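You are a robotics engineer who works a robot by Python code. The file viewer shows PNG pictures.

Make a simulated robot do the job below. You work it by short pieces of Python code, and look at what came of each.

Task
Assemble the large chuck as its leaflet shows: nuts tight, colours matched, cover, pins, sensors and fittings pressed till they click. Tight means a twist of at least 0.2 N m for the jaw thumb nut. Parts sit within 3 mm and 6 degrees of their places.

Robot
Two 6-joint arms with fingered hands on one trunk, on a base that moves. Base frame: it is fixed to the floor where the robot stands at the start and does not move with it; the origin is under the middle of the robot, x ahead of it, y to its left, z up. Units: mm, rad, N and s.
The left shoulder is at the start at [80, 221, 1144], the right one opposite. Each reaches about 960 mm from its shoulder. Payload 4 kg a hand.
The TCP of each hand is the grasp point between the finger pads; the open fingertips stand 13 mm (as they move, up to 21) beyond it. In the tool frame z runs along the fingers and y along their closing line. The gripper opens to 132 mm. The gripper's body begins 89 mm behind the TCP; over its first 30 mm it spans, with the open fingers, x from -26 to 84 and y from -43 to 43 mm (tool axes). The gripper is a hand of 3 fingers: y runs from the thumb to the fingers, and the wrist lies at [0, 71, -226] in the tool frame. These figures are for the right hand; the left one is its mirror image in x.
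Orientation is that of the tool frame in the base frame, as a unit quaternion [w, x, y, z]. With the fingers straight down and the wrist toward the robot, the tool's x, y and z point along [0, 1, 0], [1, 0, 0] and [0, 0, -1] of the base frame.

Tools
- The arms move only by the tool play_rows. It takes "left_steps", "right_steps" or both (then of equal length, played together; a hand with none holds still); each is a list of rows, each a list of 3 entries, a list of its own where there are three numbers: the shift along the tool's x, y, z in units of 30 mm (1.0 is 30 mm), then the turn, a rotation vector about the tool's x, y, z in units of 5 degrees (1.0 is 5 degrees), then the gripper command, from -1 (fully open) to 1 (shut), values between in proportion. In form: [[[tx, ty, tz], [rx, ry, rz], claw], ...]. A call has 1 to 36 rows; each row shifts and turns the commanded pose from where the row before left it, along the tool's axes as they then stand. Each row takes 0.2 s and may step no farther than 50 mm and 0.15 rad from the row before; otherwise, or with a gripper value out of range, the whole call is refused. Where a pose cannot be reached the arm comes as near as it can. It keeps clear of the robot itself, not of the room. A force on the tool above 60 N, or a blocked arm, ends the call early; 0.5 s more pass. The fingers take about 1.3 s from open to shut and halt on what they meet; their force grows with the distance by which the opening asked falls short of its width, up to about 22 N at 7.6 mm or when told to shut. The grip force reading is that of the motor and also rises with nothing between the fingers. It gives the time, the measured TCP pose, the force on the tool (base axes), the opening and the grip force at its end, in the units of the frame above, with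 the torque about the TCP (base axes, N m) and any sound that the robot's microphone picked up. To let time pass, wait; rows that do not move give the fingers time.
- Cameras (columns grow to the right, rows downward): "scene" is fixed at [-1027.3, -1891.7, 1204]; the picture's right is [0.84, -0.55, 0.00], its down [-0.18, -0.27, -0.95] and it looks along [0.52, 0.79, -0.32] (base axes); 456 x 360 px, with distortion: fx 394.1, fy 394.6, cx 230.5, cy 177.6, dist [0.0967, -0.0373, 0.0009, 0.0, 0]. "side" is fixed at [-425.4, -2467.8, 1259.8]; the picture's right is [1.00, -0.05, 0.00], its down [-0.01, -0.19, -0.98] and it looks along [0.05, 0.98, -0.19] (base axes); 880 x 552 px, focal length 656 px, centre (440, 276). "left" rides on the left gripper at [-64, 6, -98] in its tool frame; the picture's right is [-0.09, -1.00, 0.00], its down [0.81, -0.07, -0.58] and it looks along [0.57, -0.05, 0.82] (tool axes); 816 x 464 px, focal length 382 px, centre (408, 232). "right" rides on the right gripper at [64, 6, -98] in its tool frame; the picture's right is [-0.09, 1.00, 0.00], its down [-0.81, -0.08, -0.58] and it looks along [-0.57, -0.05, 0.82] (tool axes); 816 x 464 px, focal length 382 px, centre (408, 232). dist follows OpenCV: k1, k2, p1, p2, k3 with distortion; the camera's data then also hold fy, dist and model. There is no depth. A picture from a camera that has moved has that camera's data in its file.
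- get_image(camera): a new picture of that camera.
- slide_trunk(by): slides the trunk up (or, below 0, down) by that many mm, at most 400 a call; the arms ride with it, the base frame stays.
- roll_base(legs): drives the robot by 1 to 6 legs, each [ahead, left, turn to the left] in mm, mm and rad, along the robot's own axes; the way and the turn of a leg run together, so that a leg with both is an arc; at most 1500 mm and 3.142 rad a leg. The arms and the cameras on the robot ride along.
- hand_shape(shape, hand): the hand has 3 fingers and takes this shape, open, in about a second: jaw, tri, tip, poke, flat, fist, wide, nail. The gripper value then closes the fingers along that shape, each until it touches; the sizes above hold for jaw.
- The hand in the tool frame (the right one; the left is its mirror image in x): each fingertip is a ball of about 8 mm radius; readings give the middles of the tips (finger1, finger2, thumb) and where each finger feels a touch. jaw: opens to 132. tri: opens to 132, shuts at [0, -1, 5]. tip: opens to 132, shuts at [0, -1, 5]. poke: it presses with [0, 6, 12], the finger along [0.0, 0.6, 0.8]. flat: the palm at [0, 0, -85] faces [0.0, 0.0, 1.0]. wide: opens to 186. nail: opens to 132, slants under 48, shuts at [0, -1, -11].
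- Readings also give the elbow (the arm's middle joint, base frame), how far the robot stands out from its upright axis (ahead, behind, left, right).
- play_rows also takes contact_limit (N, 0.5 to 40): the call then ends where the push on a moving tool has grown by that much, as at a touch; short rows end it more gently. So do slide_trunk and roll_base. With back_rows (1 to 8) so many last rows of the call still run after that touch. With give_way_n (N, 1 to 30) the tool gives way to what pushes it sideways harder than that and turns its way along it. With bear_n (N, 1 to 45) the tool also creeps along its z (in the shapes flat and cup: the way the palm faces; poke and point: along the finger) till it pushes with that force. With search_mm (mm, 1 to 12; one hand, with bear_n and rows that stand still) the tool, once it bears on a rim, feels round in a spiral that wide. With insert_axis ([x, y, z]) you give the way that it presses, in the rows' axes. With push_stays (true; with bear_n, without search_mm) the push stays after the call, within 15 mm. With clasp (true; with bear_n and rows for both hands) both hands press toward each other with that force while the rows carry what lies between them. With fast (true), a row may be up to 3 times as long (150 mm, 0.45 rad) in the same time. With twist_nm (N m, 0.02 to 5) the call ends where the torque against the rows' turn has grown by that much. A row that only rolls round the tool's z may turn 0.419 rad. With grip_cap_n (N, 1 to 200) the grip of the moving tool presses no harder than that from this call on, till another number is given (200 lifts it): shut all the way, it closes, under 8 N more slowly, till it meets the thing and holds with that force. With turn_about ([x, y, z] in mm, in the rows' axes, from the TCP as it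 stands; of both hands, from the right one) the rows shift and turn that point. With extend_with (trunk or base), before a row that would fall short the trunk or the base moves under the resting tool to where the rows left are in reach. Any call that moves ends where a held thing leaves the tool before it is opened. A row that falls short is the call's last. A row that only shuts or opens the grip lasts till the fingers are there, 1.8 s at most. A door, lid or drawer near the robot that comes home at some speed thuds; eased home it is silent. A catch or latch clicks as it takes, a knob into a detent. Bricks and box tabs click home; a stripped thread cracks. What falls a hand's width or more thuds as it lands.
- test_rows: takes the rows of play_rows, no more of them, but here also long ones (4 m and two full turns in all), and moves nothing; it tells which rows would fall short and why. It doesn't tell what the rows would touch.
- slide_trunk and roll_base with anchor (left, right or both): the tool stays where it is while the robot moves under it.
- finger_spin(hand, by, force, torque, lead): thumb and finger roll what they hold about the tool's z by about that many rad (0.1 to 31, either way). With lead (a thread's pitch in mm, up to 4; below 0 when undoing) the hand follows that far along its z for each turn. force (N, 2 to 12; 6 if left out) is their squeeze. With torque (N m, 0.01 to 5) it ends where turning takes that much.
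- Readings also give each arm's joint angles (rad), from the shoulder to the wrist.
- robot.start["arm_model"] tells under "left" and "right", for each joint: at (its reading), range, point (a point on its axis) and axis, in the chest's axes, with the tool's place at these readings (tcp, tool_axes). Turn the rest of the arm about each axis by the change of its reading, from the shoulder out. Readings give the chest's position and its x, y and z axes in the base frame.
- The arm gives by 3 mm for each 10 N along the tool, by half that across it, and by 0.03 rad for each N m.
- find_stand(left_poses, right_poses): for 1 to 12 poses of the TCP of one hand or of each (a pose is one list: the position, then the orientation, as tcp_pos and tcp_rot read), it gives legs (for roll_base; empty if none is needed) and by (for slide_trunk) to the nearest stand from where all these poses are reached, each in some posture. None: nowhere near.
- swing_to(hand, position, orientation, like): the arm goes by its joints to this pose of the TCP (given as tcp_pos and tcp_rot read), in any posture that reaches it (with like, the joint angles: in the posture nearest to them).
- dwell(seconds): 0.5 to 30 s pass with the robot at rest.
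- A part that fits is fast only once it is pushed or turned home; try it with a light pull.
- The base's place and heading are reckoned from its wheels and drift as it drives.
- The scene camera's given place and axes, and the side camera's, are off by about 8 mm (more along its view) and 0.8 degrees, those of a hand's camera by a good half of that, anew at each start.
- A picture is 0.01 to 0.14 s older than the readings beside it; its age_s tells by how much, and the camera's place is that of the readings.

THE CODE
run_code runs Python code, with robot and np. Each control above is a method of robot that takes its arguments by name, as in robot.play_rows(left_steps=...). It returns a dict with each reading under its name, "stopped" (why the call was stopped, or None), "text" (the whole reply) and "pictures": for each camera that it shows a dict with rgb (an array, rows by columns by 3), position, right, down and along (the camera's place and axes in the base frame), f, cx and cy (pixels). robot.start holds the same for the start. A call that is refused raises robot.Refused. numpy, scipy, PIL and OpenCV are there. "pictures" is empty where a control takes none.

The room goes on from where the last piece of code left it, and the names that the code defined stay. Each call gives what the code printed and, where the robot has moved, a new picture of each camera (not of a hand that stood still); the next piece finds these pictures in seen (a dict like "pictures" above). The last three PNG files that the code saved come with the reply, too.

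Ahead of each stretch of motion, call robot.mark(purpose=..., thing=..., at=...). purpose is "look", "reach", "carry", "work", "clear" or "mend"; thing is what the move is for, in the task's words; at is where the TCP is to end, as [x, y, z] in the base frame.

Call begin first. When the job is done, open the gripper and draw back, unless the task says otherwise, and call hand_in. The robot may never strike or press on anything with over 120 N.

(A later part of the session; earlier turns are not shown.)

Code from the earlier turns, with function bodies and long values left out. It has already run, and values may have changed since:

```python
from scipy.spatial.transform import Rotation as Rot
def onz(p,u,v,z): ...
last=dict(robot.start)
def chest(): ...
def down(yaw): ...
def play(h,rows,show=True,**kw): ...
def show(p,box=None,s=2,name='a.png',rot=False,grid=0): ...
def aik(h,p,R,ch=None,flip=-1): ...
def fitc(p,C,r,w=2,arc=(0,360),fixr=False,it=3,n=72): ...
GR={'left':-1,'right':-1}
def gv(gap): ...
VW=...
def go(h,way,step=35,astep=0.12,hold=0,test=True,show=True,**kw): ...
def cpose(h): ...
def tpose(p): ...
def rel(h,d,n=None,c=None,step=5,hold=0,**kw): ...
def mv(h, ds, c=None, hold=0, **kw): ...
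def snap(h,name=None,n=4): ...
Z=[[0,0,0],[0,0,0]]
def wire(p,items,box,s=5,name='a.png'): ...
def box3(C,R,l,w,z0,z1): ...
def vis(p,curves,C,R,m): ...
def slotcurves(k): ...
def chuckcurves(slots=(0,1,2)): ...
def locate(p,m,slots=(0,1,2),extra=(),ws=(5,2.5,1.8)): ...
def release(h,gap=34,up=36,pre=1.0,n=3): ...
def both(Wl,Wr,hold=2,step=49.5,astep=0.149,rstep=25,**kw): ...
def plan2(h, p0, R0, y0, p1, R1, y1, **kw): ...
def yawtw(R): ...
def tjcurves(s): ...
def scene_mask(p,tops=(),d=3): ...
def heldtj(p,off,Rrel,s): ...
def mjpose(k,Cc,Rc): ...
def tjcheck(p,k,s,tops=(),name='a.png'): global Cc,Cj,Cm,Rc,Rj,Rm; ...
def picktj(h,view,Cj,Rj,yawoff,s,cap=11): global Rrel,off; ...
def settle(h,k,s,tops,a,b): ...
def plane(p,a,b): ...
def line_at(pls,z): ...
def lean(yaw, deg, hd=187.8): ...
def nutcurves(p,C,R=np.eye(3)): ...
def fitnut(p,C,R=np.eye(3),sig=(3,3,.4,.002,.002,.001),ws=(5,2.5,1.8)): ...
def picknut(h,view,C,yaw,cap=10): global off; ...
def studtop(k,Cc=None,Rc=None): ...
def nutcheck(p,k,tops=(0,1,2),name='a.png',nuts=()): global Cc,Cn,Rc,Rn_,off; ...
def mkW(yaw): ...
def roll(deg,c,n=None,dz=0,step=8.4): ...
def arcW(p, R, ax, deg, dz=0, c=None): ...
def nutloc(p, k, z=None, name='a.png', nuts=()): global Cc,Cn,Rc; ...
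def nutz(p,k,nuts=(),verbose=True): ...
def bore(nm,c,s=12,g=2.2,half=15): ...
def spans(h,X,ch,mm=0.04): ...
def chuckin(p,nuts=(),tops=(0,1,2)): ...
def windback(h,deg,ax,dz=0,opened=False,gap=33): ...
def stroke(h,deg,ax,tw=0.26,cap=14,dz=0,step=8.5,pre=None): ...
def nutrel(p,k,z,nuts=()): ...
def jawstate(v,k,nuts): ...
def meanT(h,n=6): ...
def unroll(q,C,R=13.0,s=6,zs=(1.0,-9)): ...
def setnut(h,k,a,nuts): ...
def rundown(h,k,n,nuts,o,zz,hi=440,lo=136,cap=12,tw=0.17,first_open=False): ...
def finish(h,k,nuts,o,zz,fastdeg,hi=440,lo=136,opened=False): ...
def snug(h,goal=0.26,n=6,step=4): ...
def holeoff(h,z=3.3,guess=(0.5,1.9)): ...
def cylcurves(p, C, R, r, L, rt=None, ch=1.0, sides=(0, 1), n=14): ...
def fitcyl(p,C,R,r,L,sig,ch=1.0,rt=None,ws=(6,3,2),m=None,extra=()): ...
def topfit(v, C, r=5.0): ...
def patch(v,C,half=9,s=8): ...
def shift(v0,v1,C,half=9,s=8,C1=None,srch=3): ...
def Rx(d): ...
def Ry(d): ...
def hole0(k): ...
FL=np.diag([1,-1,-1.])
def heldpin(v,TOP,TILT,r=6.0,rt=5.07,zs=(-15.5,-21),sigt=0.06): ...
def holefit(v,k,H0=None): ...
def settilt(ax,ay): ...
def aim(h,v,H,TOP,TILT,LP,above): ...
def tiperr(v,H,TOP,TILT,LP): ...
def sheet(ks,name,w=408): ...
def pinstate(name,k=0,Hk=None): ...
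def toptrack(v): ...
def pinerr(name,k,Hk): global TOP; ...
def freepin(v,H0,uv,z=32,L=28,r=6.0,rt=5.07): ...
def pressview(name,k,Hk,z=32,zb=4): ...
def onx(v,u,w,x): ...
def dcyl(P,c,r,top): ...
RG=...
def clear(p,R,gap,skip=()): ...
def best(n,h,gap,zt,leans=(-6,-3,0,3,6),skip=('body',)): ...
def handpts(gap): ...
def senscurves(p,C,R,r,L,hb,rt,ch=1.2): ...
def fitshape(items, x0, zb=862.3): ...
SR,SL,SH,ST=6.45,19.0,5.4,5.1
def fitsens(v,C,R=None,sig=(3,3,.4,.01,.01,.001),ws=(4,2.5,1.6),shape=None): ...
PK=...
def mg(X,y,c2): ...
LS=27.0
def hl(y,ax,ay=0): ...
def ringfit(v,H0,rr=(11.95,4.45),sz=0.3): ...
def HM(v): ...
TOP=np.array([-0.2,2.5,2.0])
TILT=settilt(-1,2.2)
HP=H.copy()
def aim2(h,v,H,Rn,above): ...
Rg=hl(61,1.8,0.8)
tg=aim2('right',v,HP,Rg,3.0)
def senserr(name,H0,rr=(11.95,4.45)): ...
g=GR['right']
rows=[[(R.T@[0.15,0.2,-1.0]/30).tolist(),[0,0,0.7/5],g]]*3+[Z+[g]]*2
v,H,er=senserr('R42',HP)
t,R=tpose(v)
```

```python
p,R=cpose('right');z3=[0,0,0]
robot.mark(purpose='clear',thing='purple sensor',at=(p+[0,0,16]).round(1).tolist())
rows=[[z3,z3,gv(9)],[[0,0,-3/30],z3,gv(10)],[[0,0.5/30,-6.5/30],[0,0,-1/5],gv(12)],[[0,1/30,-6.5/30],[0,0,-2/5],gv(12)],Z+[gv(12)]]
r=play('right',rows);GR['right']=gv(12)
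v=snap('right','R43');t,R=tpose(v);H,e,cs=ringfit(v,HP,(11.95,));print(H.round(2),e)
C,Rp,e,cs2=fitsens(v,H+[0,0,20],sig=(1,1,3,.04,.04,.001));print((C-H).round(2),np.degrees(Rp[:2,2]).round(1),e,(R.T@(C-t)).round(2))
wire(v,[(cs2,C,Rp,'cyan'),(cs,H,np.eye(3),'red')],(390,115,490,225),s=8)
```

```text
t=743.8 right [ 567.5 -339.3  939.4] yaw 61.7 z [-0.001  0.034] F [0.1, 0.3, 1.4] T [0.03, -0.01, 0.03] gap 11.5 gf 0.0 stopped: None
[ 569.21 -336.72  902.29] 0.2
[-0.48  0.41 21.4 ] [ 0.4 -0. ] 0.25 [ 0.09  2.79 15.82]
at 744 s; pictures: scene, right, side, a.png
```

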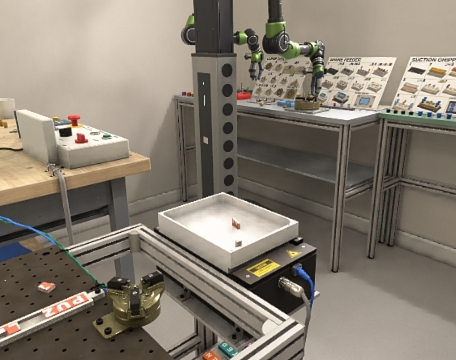

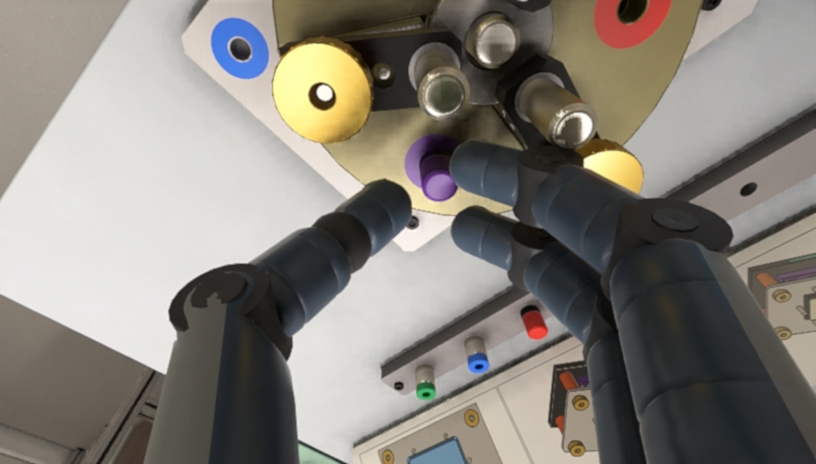

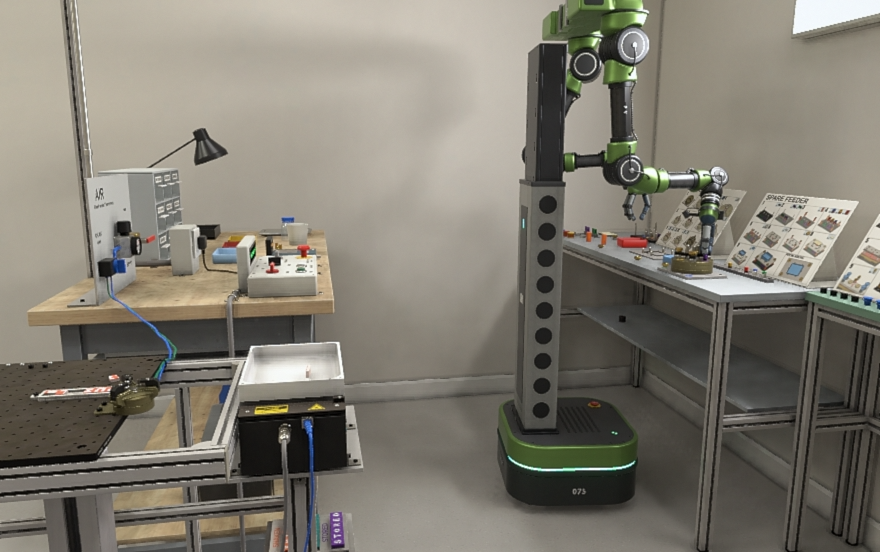

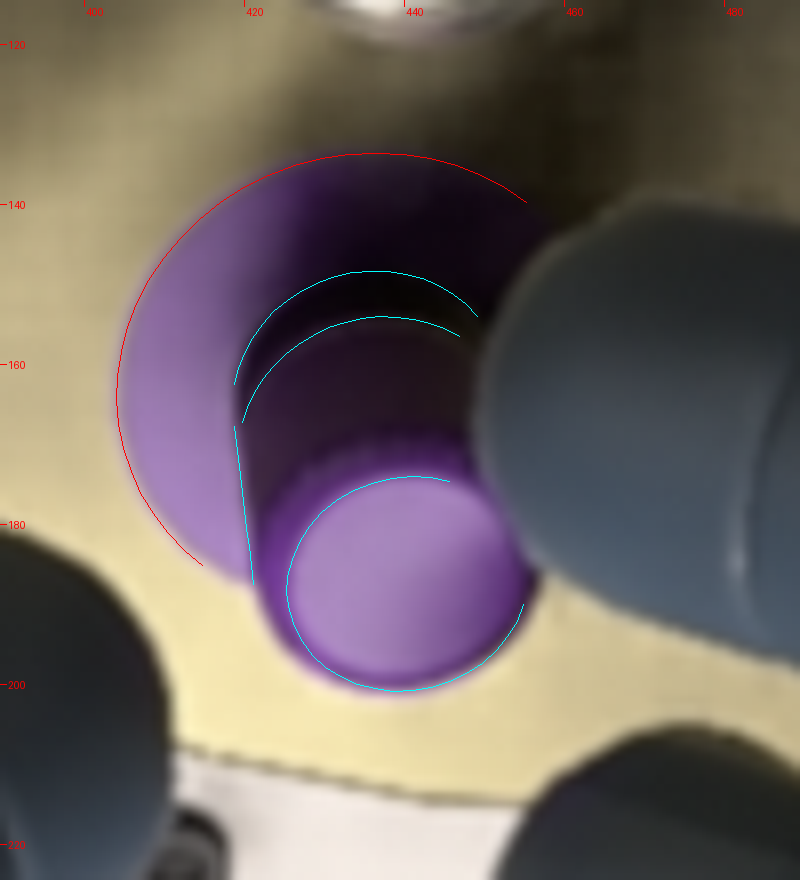

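```python
PPR=np.array([0.0,-3.6,13.2])
def thumbover(h,v,Ctop,thing,above=3.5):
    p,R=cpose(h);t,_=tpose(v);tg=Ctop+[0,0,above]-R@PPR+(p-t)
    print('room',clear(tg-[0,0,above+6],R,-6,('body',) if Ctop[2]>910 else ()))
    robot.mark(purpose='reach',thing='top of the '+thing,at=(tg-[0,0,above]).round(1).tolist())
    go(h,[(tg,R,1.0,4)],hold=2,grip_cap_n=8);print(last[h+'_fingertips']);return tg
def touchdown(h,thing,n=4,dv=None):
    p,R=cpose(h);ax=(R.T@np.array([0,0,-1.])).tolist();g=GR[h]
    robot.mark(purpose='work',thing=thing,at=(p-[0,0,9]).round(1).tolist())
    rows=[Z+[g]]*n
    if dv is not None: rows+=[[(R.T@np.array(dv)/3/30).tolist(),[0,0,0],g]]*3+[Z+[g]]
    return play(h,rows,bear_n=4,insert_axis=ax)
def press(h,F=20,n=5,dy=-0.5):
    p,R=cpose(h);ax=(R.T@np.array([0,0,-1.])).tolist();g=GR[h]
    return play(h,[[[0,dy/30,0],[0,0,0],g]]*2+[Z+[g]]*n,bear_n=F,insert_axis=ax)
Ctop=H+[-0.2,0.2,20.8];HP=H.copy()
thumbover('right',v,Ctop,'purple sensor')
v=snap('right','R44');t,R=tpose(v);H,e,cs=ringfit(v,HP,(11.95,));tt=R.T@(H+[0,0,20.8]-t);print(H.round(2),e,tt.round(2))
wire(v,[(senscurves(v,H+[0,0,20.8],np.eye(3),SR,SL,SH,4.8),H+[0,0,20.8],np.eye(3),'cyan'),(cs,H,np.eye(3),'red')],(370,115,490,235),s=7)
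```

```text
room (np.float64(0.2), 'pin0')
t=744.8 right [ 570.6 -333.3  939.7] yaw 61.8 z [-0.002  0.035] F [0.0, 0.4, 0.7] T [-0.01, 0.0, 0.02] gap 0.1 gf 7.8 stopped: None
[[12.4, 3.6, 5.0], [-12.2, 4.8, 4.9], [-0.4, -4.8, 3.5]]
[ 569.02 -336.23  902.28] 0.19 [-0.29 -3.82 16.5 ]
at 745 s; pictures: scene, right, side, a.png
```

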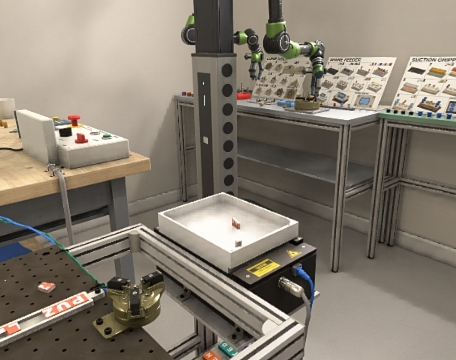

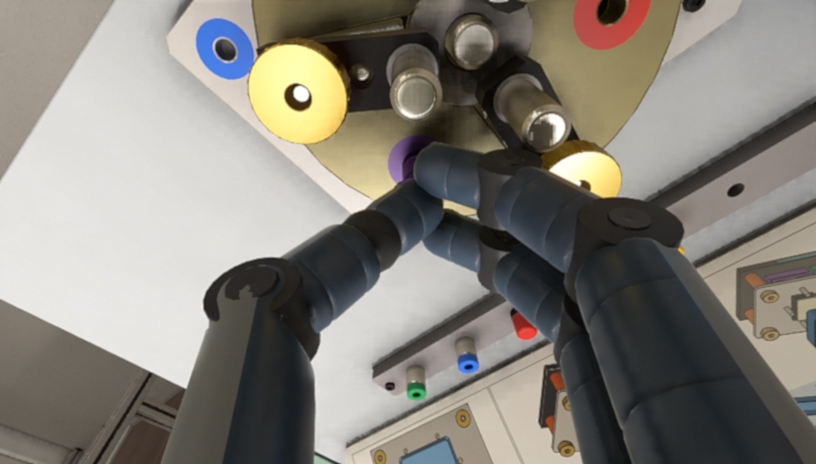

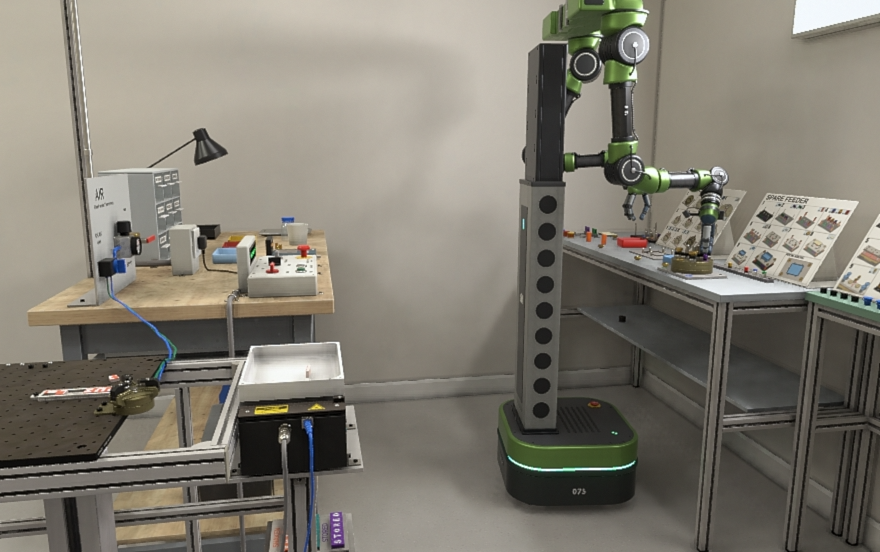

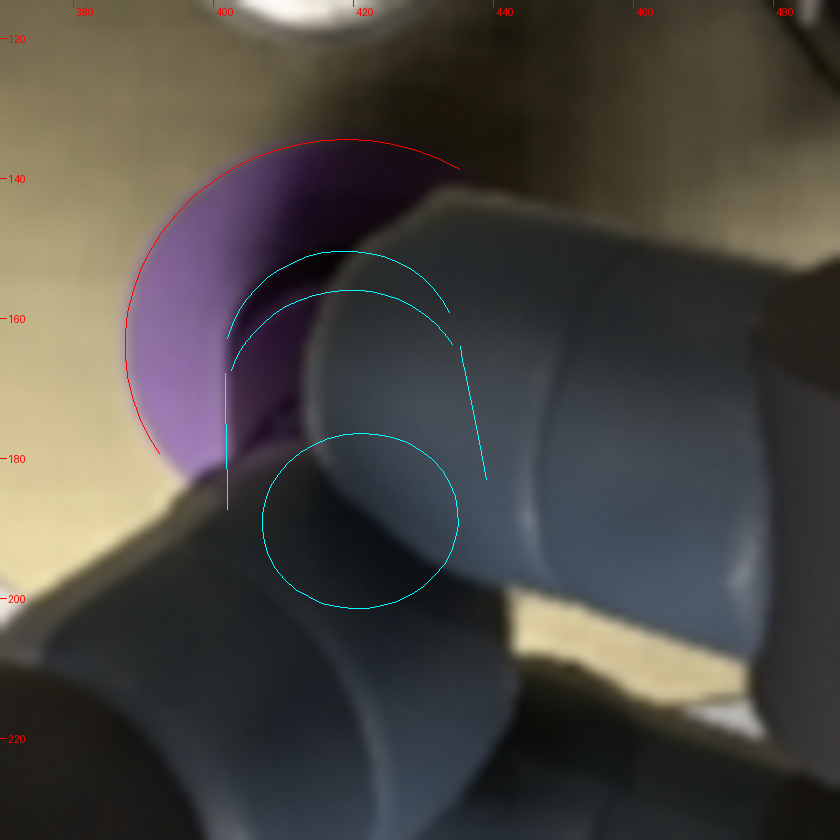

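```python
p,R=cpose('right');ax=(R.T@np.array([0,0,-1.])).tolist();g=GR['right']
robot.mark(purpose='work',thing='purple sensor in the purple ring',at=(p-[0,0,8]).round(1).tolist())
r=play('right',[[[0,0,0],[0,0,1.2/5],g]]*2+[Z+[g]]*2,bear_n=4,insert_axis=ax)
r=press('right',16,4)
print(last['right_fingertips'],last['right_mean force'])
v=snap('right','R45');show(v,(330,90,530,260),s=5)
```

```text
t=745.9 right [ 570.7 -334.   935.7] yaw 59.5 z [0.002 0.032] F [0.2, -0.7, 2.2] T [-0.03, -0.01, 0.03] gap 0.1 gf 8.1 stopped: None
t=747.3 right [ 570.7 -334.1  932.7] yaw 59.5 z [0.006 0.029] F [-1.8, -2.7, 15.1] T [-0.09, -0.02, 0.02] gap 0.1 gf 8.2 stopped: None
   | right_touch: [-, -, [-1.6, -1.8, 8.7]]
   | heard: snap
[[12.4, 3.6, 5.0], [-11.8, 3.8, 4.2], [0.0, -3.3, 1.1]] [-0.92, -3.03, 14.14]
at 747 s; pictures: scene, right, side, a.png
```

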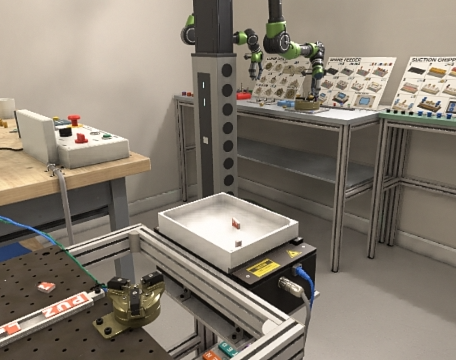

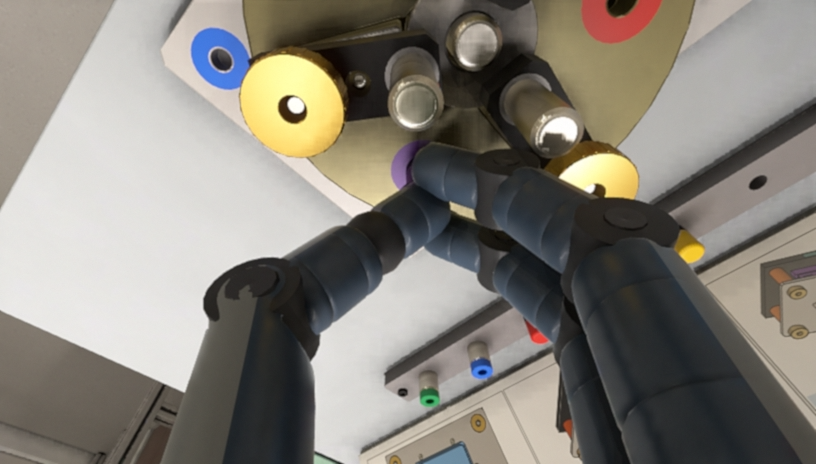

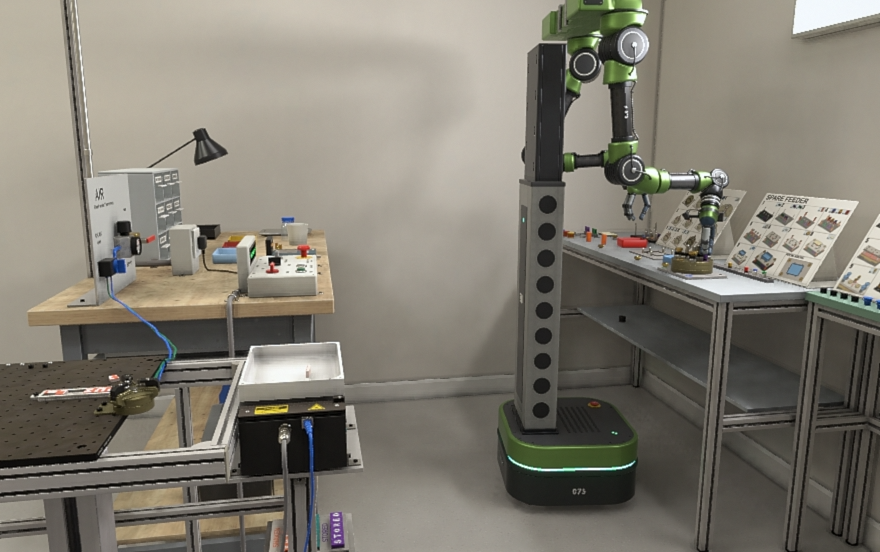

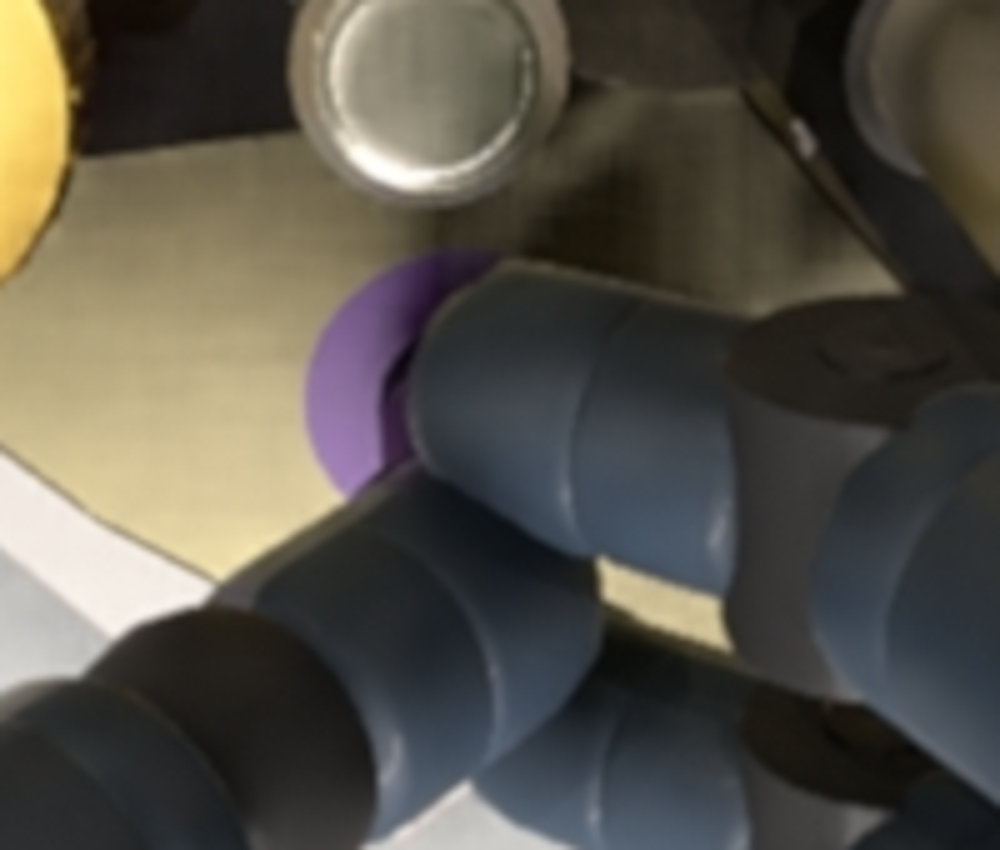

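```python
def pathroom(h,way,gap=None,B=0,skip=()):
    p,R=cpose(h);out=[];ch=chest();p=p.copy();g=last[h+'_finger_gap']
    for w in way:
        p1=np.array(w[0])-[0,0,B];R1=w[1];g1=g if len(w)<3 or w[2] is None else (1-w[2])*66;rvv=Rot.from_matrix(R.T@R1).as_rotvec();cs=[];ms=[]
        for s in np.linspace(0.1,1,10):
            q=p+(p1-p)*s;Rs=R@Rot.from_rotvec(rvv*s).as_matrix();cs.append(clear(q,Rs,max(g,g1) if gap is None else gap,skip));ms.append(aik(h,q,Rs,ch)[1])
        out.append((float(min(cs)[0]),min(cs)[1],round(float(min(ms)),2)));p,R,g=p1,R1,g1
    print(out)
for y in (80,83,86,89,95,105):
    R=hl(y,1.5);X=RG['yellow'];print(y,clear(X+[0,0,22.5]-R@[0,2.8,1.5],R,4,('body',)),clear(X+[0,0,23.5]-R@[0,2.8,1.5],R,10,('body',)),clear(X+[0,0,19]-R@[0,-2,11],R,-6,('body',)))
p,R=cpose('right');B=np.array([0,0,5.5]);Rg=down(88);SOFF=np.array([0,3.2,0.8]);tg=PK['yellow']-Rg@SOFF+[0,0,18]
m=p*0.55+tg*0.45;m[2]=958
way=[(p+[0,-1,7]+B,hl(62,2),None,13),(p+[12,-4,24]+B,hl(71,2),gv(10),22),(m+B,down(82),gv(24),32),(tg+[-8,-5,14]+B,Rg,gv(24),32),(tg+B,Rg,gv(24),12)]
pathroom('right',way,B=5.5)
```

```text
80 (np.float64(0.9), 'pin1') (np.float64(1.3), 'pin1') (np.float64(1.1), 'pin1')
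83 (np.float64(2.4), 'pin1') (np.float64(0.9), 'nut1') (np.float64(2.4), 'pin1')
86 (np.float64(2.9), 'nut1') (np.float64(0.2), 'nut1') (np.float64(3.8), 'pin1')
89 (np.float64(2.4), 'nut1') (np.float64(-0.2), 'nut1') (np.float64(5.0), 'pin1')
95 (np.float64(1.6), 'nut1') (np.float64(-0.7), 'nut1') (np.float64(5.6), 'nut1')
105 (np.float64(1.6), 'nut1') (np.float64(-0.2), 'nut1') (np.float64(5.5), 'nut1')
[(0.8, 'pin0', 0.02), (1.2, 'pin0', 0.03), (9.4, 'nut0', 0.07), (20.5, 'nut0', 0.15), (70.0, 'body', 0.33)]
at 747 s; pictures: none, as the robot has not moved
```

```python
way=[(p+[0,-1,5]+B,hl(61,2),None,13),(p+[14,-10,22]+B,hl(70,2),gv(10),24),(m+[0,-4,0]+B,down(82),gv(24),32),(tg+[-8,-5,14]+B,Rg,gv(24),32),(tg+B,Rg,gv(24),12)]
pathroom('right',way,B=5.5)
robot.mark(purpose='reach',thing='yellow sensor',at=(tg-[0,0,18]).round(1).tolist())
r=go('right',way,hold=1)
v=snap('right','R46');t,R=tpose(v)
C,Rp,e,cs=fitsens(v,PK['yellow'].copy(),ws=(6,3,1.6));print(C.round(2),(R.T@(C-t)).round(2),e)
wire(v,[(cs,C,Rp,'cyan')],(370,120,510,240),s=7)
```

```text
[(0.9, 'pin0', 0.02), (1.8, 'pin0', 0.03), (8.1, 'nut0', 0.08), (19.0, 'nut0', 0.15), (70.0, 'body', 0.33)]
t=749.8 right [ 696.5 -257.1  901.6] yaw 88.0 z [-0.003  0.009] F [0.6, 1.1, 0.7] T [0.0, -0.03, 0.0] gap 23.8 gf 0.0 stopped: None
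[ 698.89 -255.62  881.08] [-2.4   1.4  20.56] 0.27
at 750 s; pictures: scene, right, side, a.png
```

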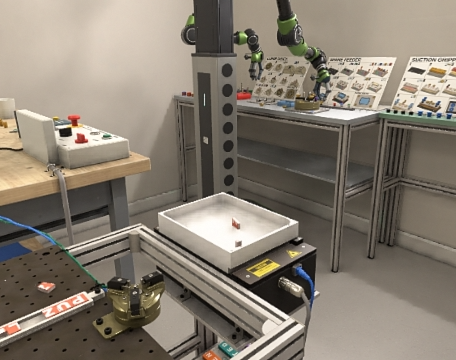

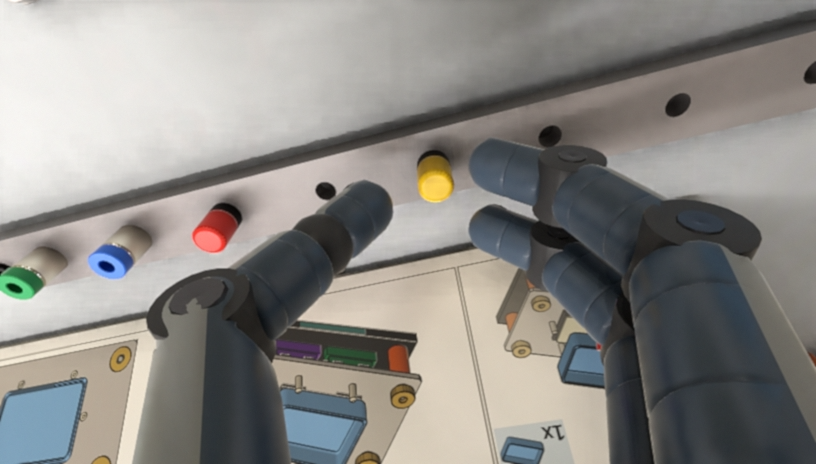

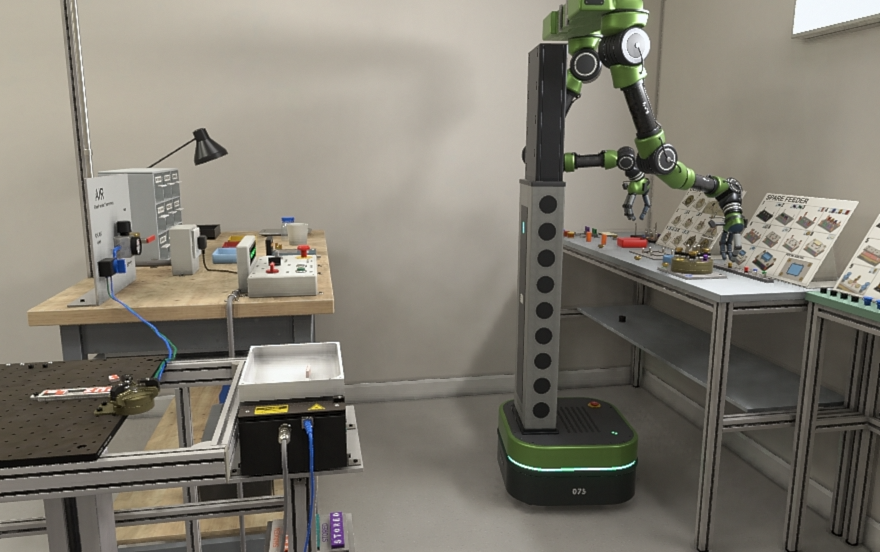

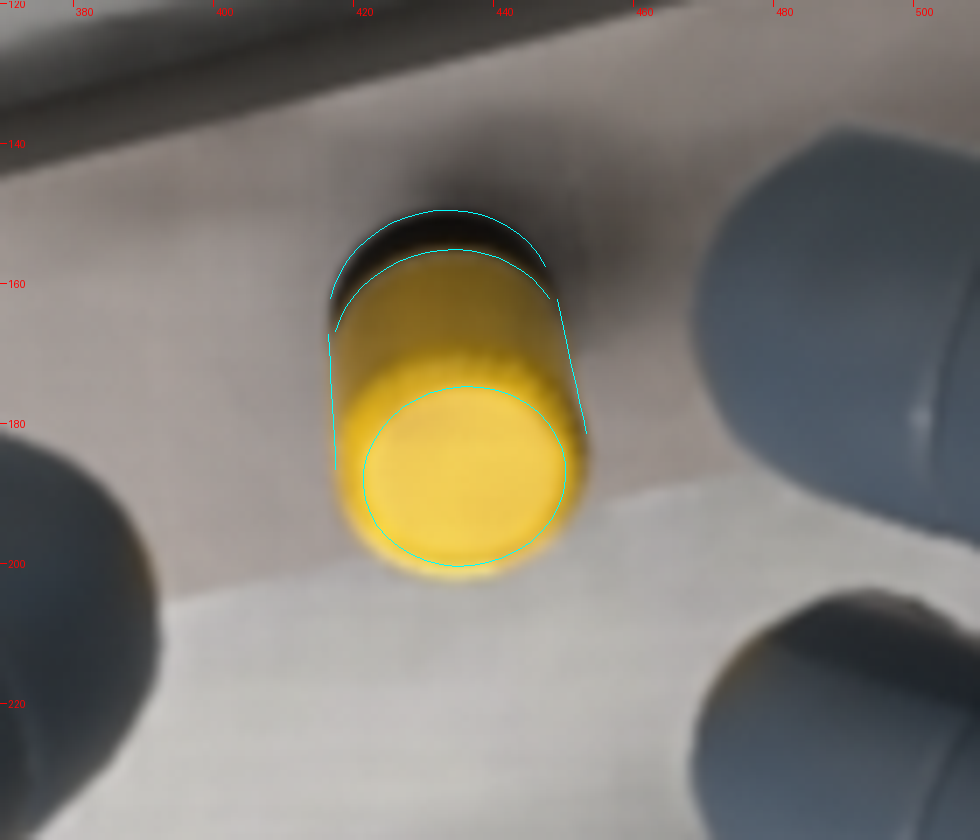

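```python
SOFF=np.array([-0.1,2.8,0.9])
def takepart(v,C,name,OFF,gap0=17,shape=None,gapc=12):
    t,R=tpose(v);d=R.T@(C-t)-OFF
    rel('right',d,n=3,hold=1,c=gv(gap0))
    v=snap('right',name+'a');t,R=tpose(v);C,Rp,e,cs=fitsens(v,C,shape=shape);tt=R.T@(C-t);print('before closing',tt.round(2),e)
    d=tt-OFF;d[np.abs(d)<0.9]=0;d*=0.7;assert np.abs(d).max()<3
    rows=([[(d/30).tolist(),[0,0,0],gv(gapc)]] if d.any() else [])+[Z+[gv(0.7)]]
    play('right',rows,grip_cap_n=3.5);GR['right']=gv(0.7)
    v=snap('right',name);t,R=tpose(v);print(v['tips'].tolist())
    C,Rp,e,cs=fitsens(v,C,sig=(3,3,.2,.04,.04,.001),shape=shape);print((R.T@(C-t)).round(2),np.degrees((R.T@Rp@[0,0,-1])[:2]).round(1),e)
    wire(v,[(cs,C,Rp,'cyan')],(390,150,490,250),s=8);return v,C,Rp
v,C,Rp=takepart(v,C,'R47',SOFF)
```

```text
t=750.9 right [ 699.5 -259.   881.5] yaw 87.9 z [-0.003  0.01 ] F [1.3, -0.5, -0.4] T [0.0, 0.03, 0.0] gap 15.5 gf 0.1 stopped: None
before closing [0.85 3.29 0.39] 0.4
t=752.4 right [ 699.2 -258.5  880.9] yaw 87.9 z [-0.005  0.009] F [0.4, 0.6, 0.6] T [0.0, 0.04, 0.0] gap 0.8 gf 3.5 stopped: None
   | right_touch: [[6.0, 6.3, 6.4], [-6.8, 5.6, 6.1], [0.1, -2.7, 4.4]]
[[12.1, 10.2, 5.8], [-12.3, 9.2, 5.6], [0.8, -9.9, 3.9]]
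[ 0.99  2.62 -0.28] [-0.8 -0.1] 0.4
at 752 s; pictures: scene, right, side, a.png
```

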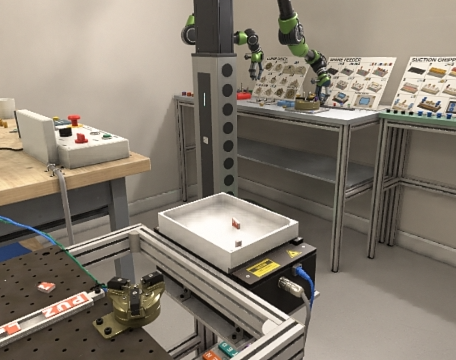

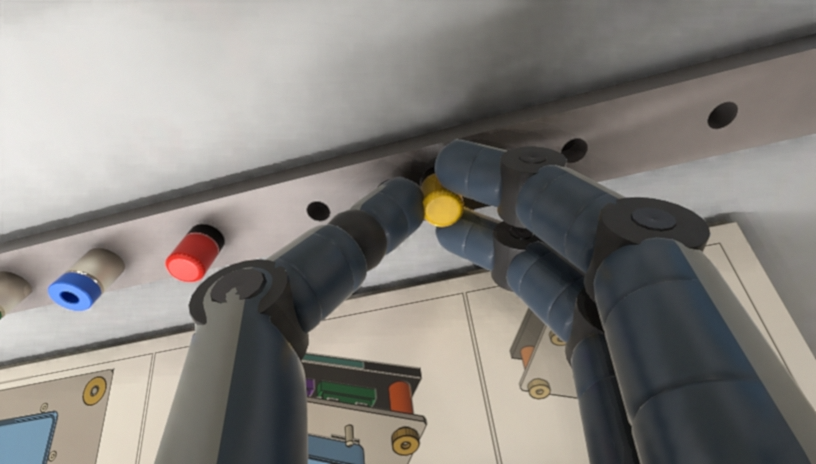

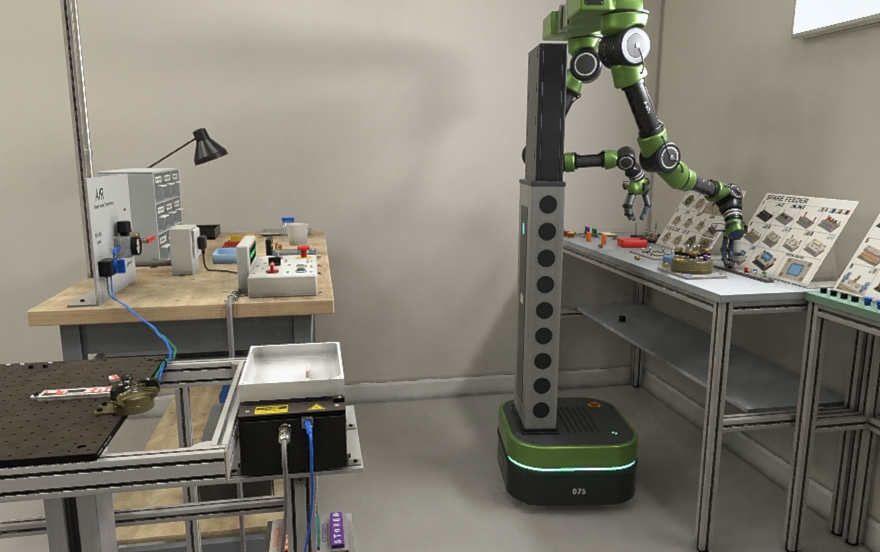

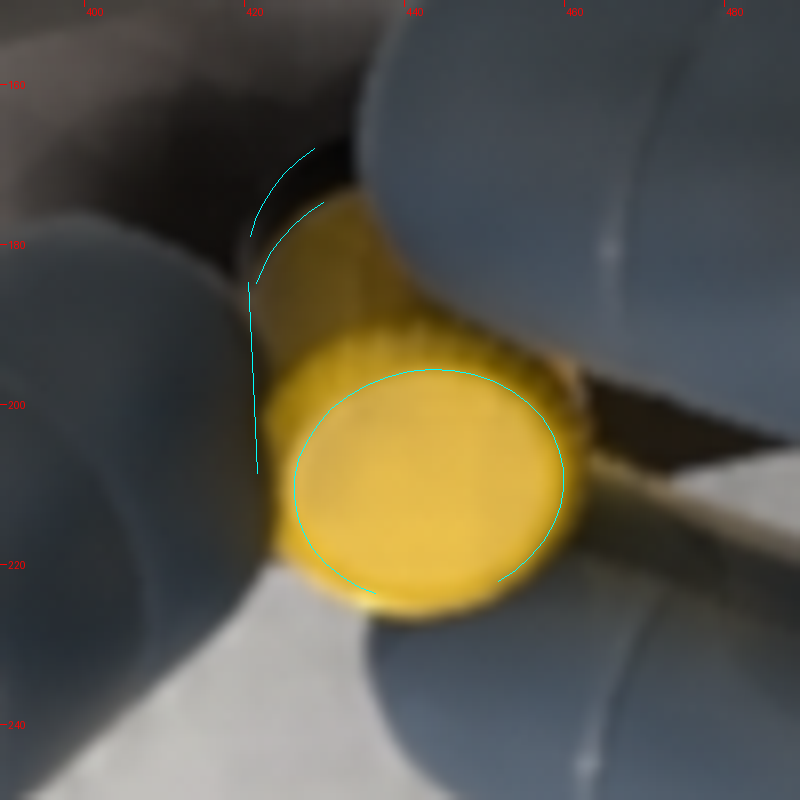

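```python
def rackz(v,uvs,steps):
    P=[fitc(v,onz(v,*uv,862.3),4.3,w=2)['C'] for uv in uvs];L=np.linalg.norm(P[0]-P[-1]);cz=v['position'][2]
    print([p.round(1).tolist() for p in P],round(L/steps,2),'plane z',round(cz-(cz-862.3)*45*steps/L,2))
rackz(VW['R46'],[(325,190),(549,135),(677,104)],3)
rackz(VW['R47'],[(318,210),(573,149),(722,115)],3)
rackz(VW['L110'],[(400,271),(392,341)],1)
for n in ('R46','R47'):
    v=VW[n];print(n,tpose(v)[0].round(2))
```

```text
[[704.8, -300.4, 862.3], [692.3, -211.0, 862.3], [686.0, -166.4, 862.3]] 45.09 plane z 862.56
[[704.6, -300.0, 862.3], [692.3, -211.1, 862.3], [686.1, -166.8, 862.3]] 44.83 plane z 861.85
[[686.4, -166.6, 862.3], [692.6, -211.0, 862.3]] 44.83 plane z 861.84
R46 [ 696.5  -257.14  901.63]
R47 [ 699.19 -258.51  880.87]
at 752 s; pictures: none, as the robot has not moved
```

```python
TOP=np.array([0.8,2.6,0.0]);TILT=settilt(0,0);dr=np.array([-0.7,0.6,0])
p,R=cpose('right');Rg=hl(86,0.5);tg=RG['yellow']+dr+[0,0,15]-Rg@(TOP+[0,0,LS])
a=p*0.85+tg*0.15;a[2]=945;b=p*0.55+tg*0.45;b[2]=988;c=p*0.1+tg*0.9;c[2]=988
way=[(p+[0,0,12],R,None,6),(p+[0,0,26],R,None,14),(a,down(90),None,30),(b,hl(94,.5),None,32),(c,hl(94,.5),None,32),(tg+[1,0,27],hl(90,.5),None,26),(tg,Rg,None,14)]
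pathroom('right',way,gap=4)
robot.mark(purpose='carry',thing='yellow sensor to the yellow ring',at=(tg-[0,0,20]).round(1).tolist())
r=go('right',way,hold=1)
v=snap('right','R48');t,R=tpose(v);print(v['tips'].tolist())
C,Rp,e,cs=fitsens(v,t+R@TOP,R@FL,sig=(3,3,.1,.06,.06,.001));print((R.T@(C-t)).round(2),np.degrees((R.T@Rp@[0,0,-1])[:2]).round(1),e)
v,H,er=senserr('R48',RG['yellow']+dr)
```

```text
[(76.2, 'body', 0.4), (76.2, 'body', 0.36), (51.1, 'jaw0', 0.23), (32.2, 'nut0', 0.13), (23.9, 'pin1', 0.11), (15.0, 'pin1', 0.11), (4.3, 'pin1', 0.11)]
t=756.1 right [ 495.5 -309.1  945.1] yaw 86.1 z [-0.003  0.009] F [-0.1, 0.2, -0.9] T [-0.01, -0.01, 0.0] gap 0.3 gf 3.8 stopped: None
   | right_touch: [[6.1, 6.7, 6.3], [-6.1, 5.6, 6.0], [0.0, -2.2, 4.1]]
[[12.1, 10.2, 5.8], [-12.3, 9.2, 5.6], [0.8, -9.9, 3.9]]
[ 0.87  2.72 -0.  ] [-0.8 -0.1] 0.38
H [ 496.02 -306.59  902.31] 0.18
tip->hole [  1.2   -0.34 -15.78] lean [-0.2  0.5]
at 756 s; pictures: scene, right, side, a.png
```

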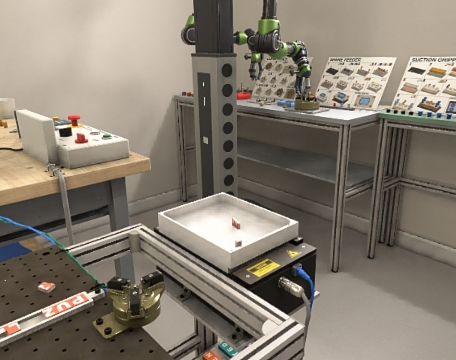

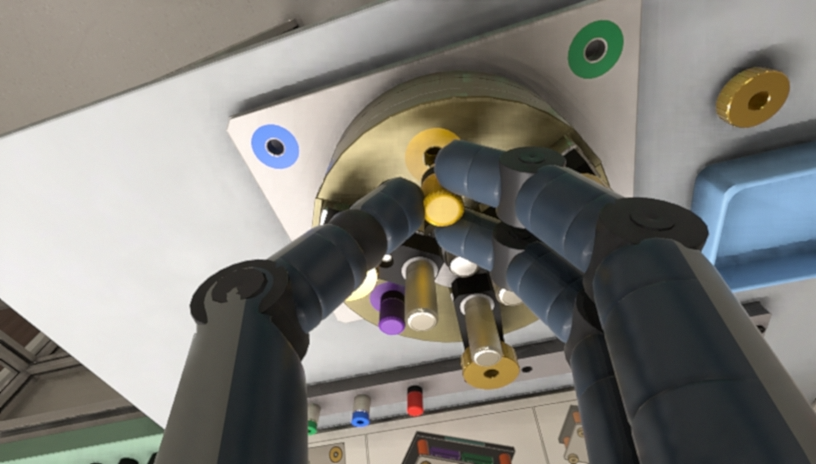

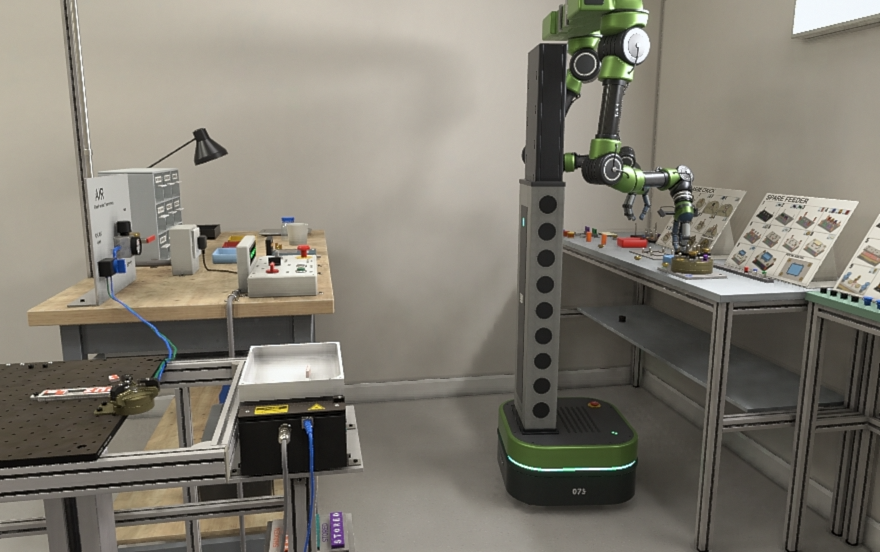

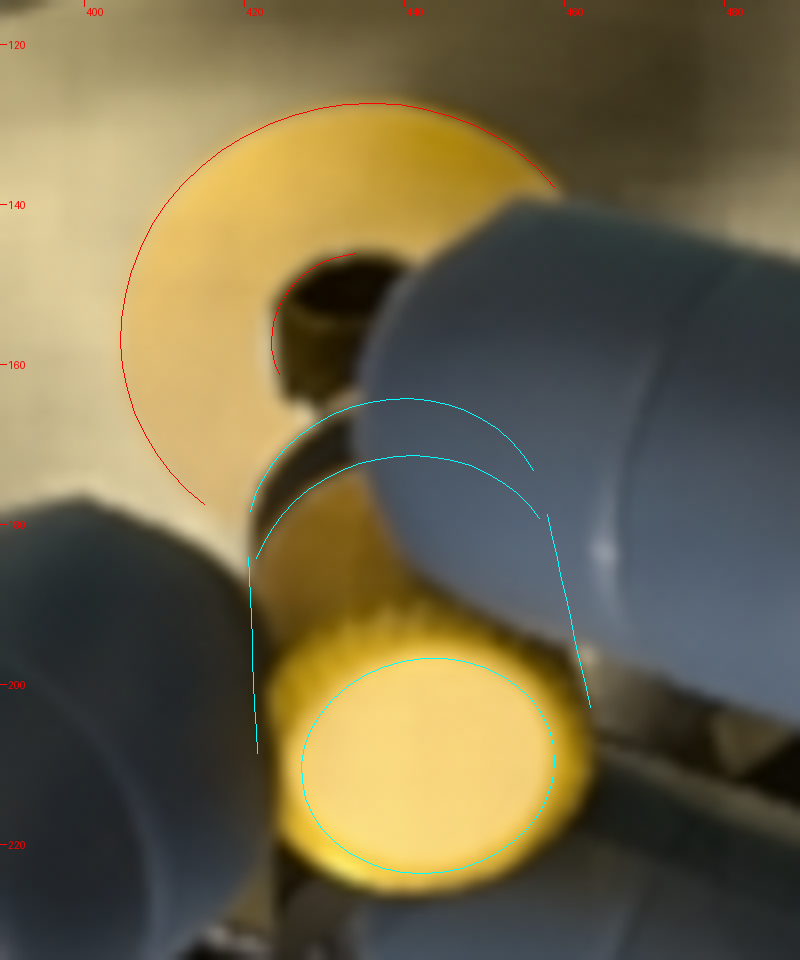

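```python
TOP=np.array([0.85,2.7,0.0]);TILT=settilt(-0.8,0);HY=H.copy();e=tiperr(v,H,TOP,TILT,LS)
r=mv('right',[([e[0],e[1],-9],4.6),([0,0,-3.6],3.6)],hold=1)
v,H,er=senserr('R49',HY,(11.95,))
```

```text
tip->hole [  0.86  -0.42 -15.78] lean [0.6 0.5]
t=757.5 right [ 496.3 -310.9  932.1] yaw 86.3 z [0.005 0.003] F [0.4, 0.0, -0.5] T [-0.02, -0.01, 0.02] gap 0.3 gf 3.3 stopped: None
   | right_touch: [[5.8, 7.3, 5.9], [-5.4, 5.6, 5.6], [1.1, -2.8, 3.4]]
H [ 495.22 -307.69  902.31] 0.11
tip->hole [-0.91  0.41 -2.78] lean [1.1 0.1]
at 758 s; pictures: scene, right, side, a.png
```

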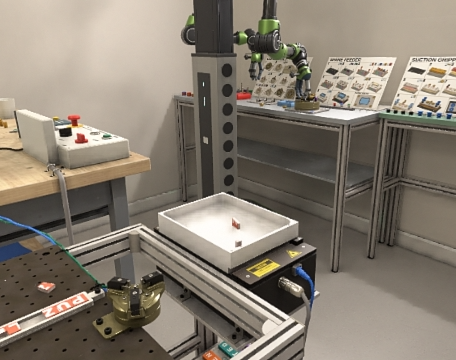

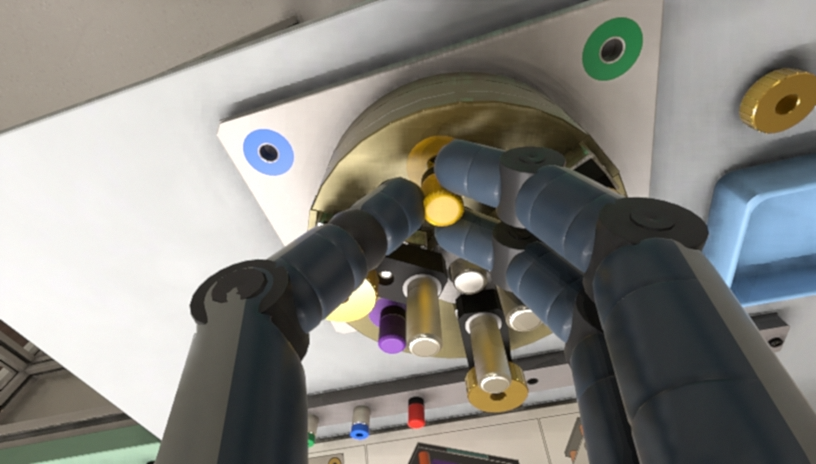

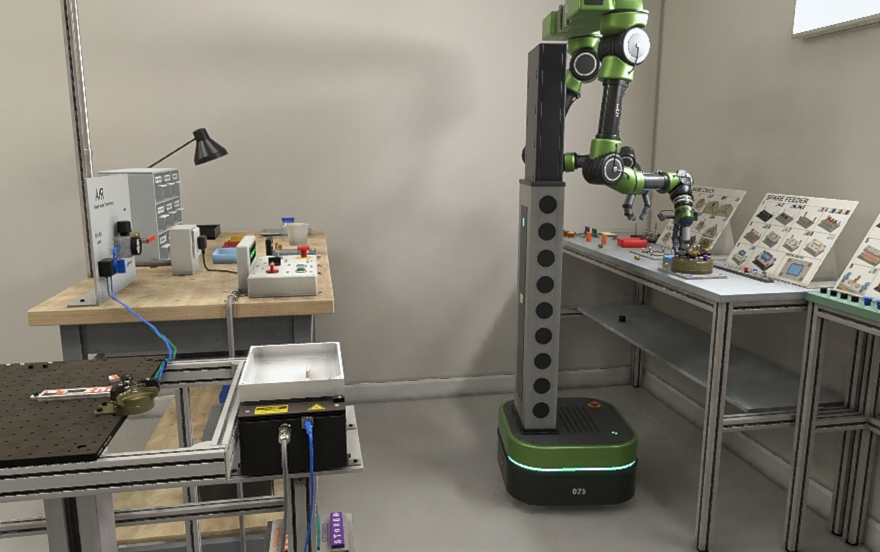

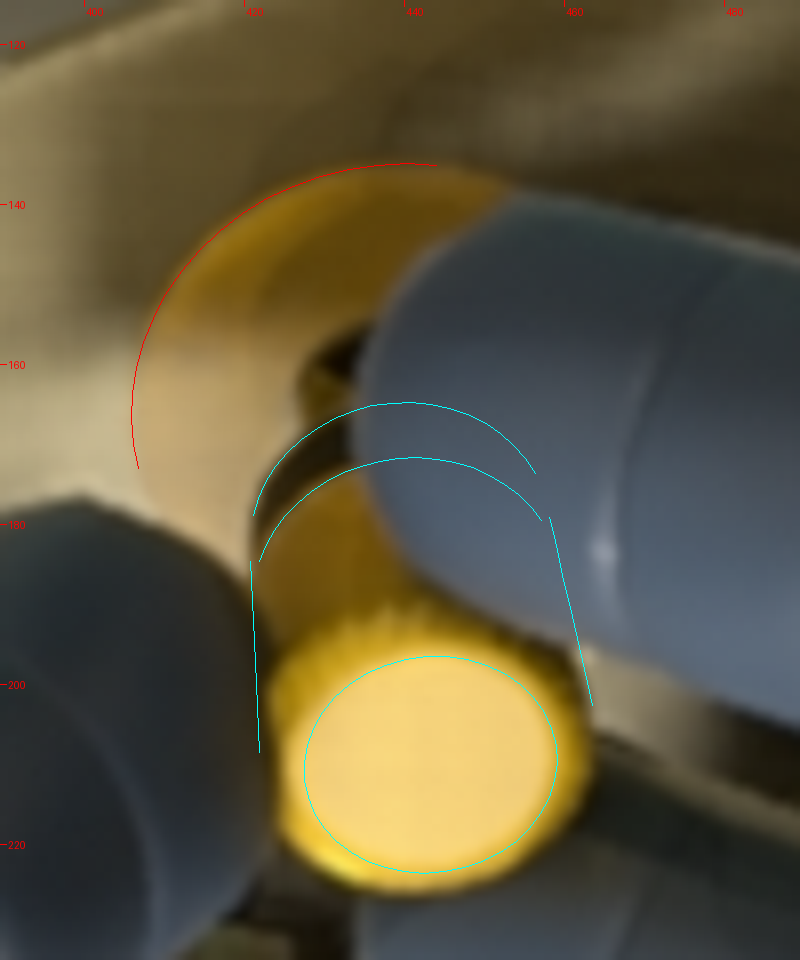

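```python
r=mv('right',[([-0.6,0.25,-1.2],1.6),([0,0,-6.3],1.6)],hold=2,contact_limit=3)
v,H,er=senserr('R50',H,(11.95,));t,R=tpose(v);print((t+R@TOP-H).round(2),last['right_mean force'])
```

```text
t=759.1 right [ 495.9 -310.1  923.8] yaw 86.2 z [0.003 0.003] F [1.0, -0.2, -0.3] T [0.02, 0.0, 0.01] gap 0.3 gf 3.8 stopped: None
   | right_touch: [[6.5, 6.9, 5.5], [-6.0, 6.3, 6.0], [-0.5, -2.8, 4.0]]
H [ 495.65 -307.38  902.31] 0.09
tip->hole [-0.02 -0.09  5.53] lean [0.9 0.1]
[-0.43  0.04 21.47] [-0.35, -0.41, -0.25]
at 759 s; pictures: scene, right, side, a.png
```

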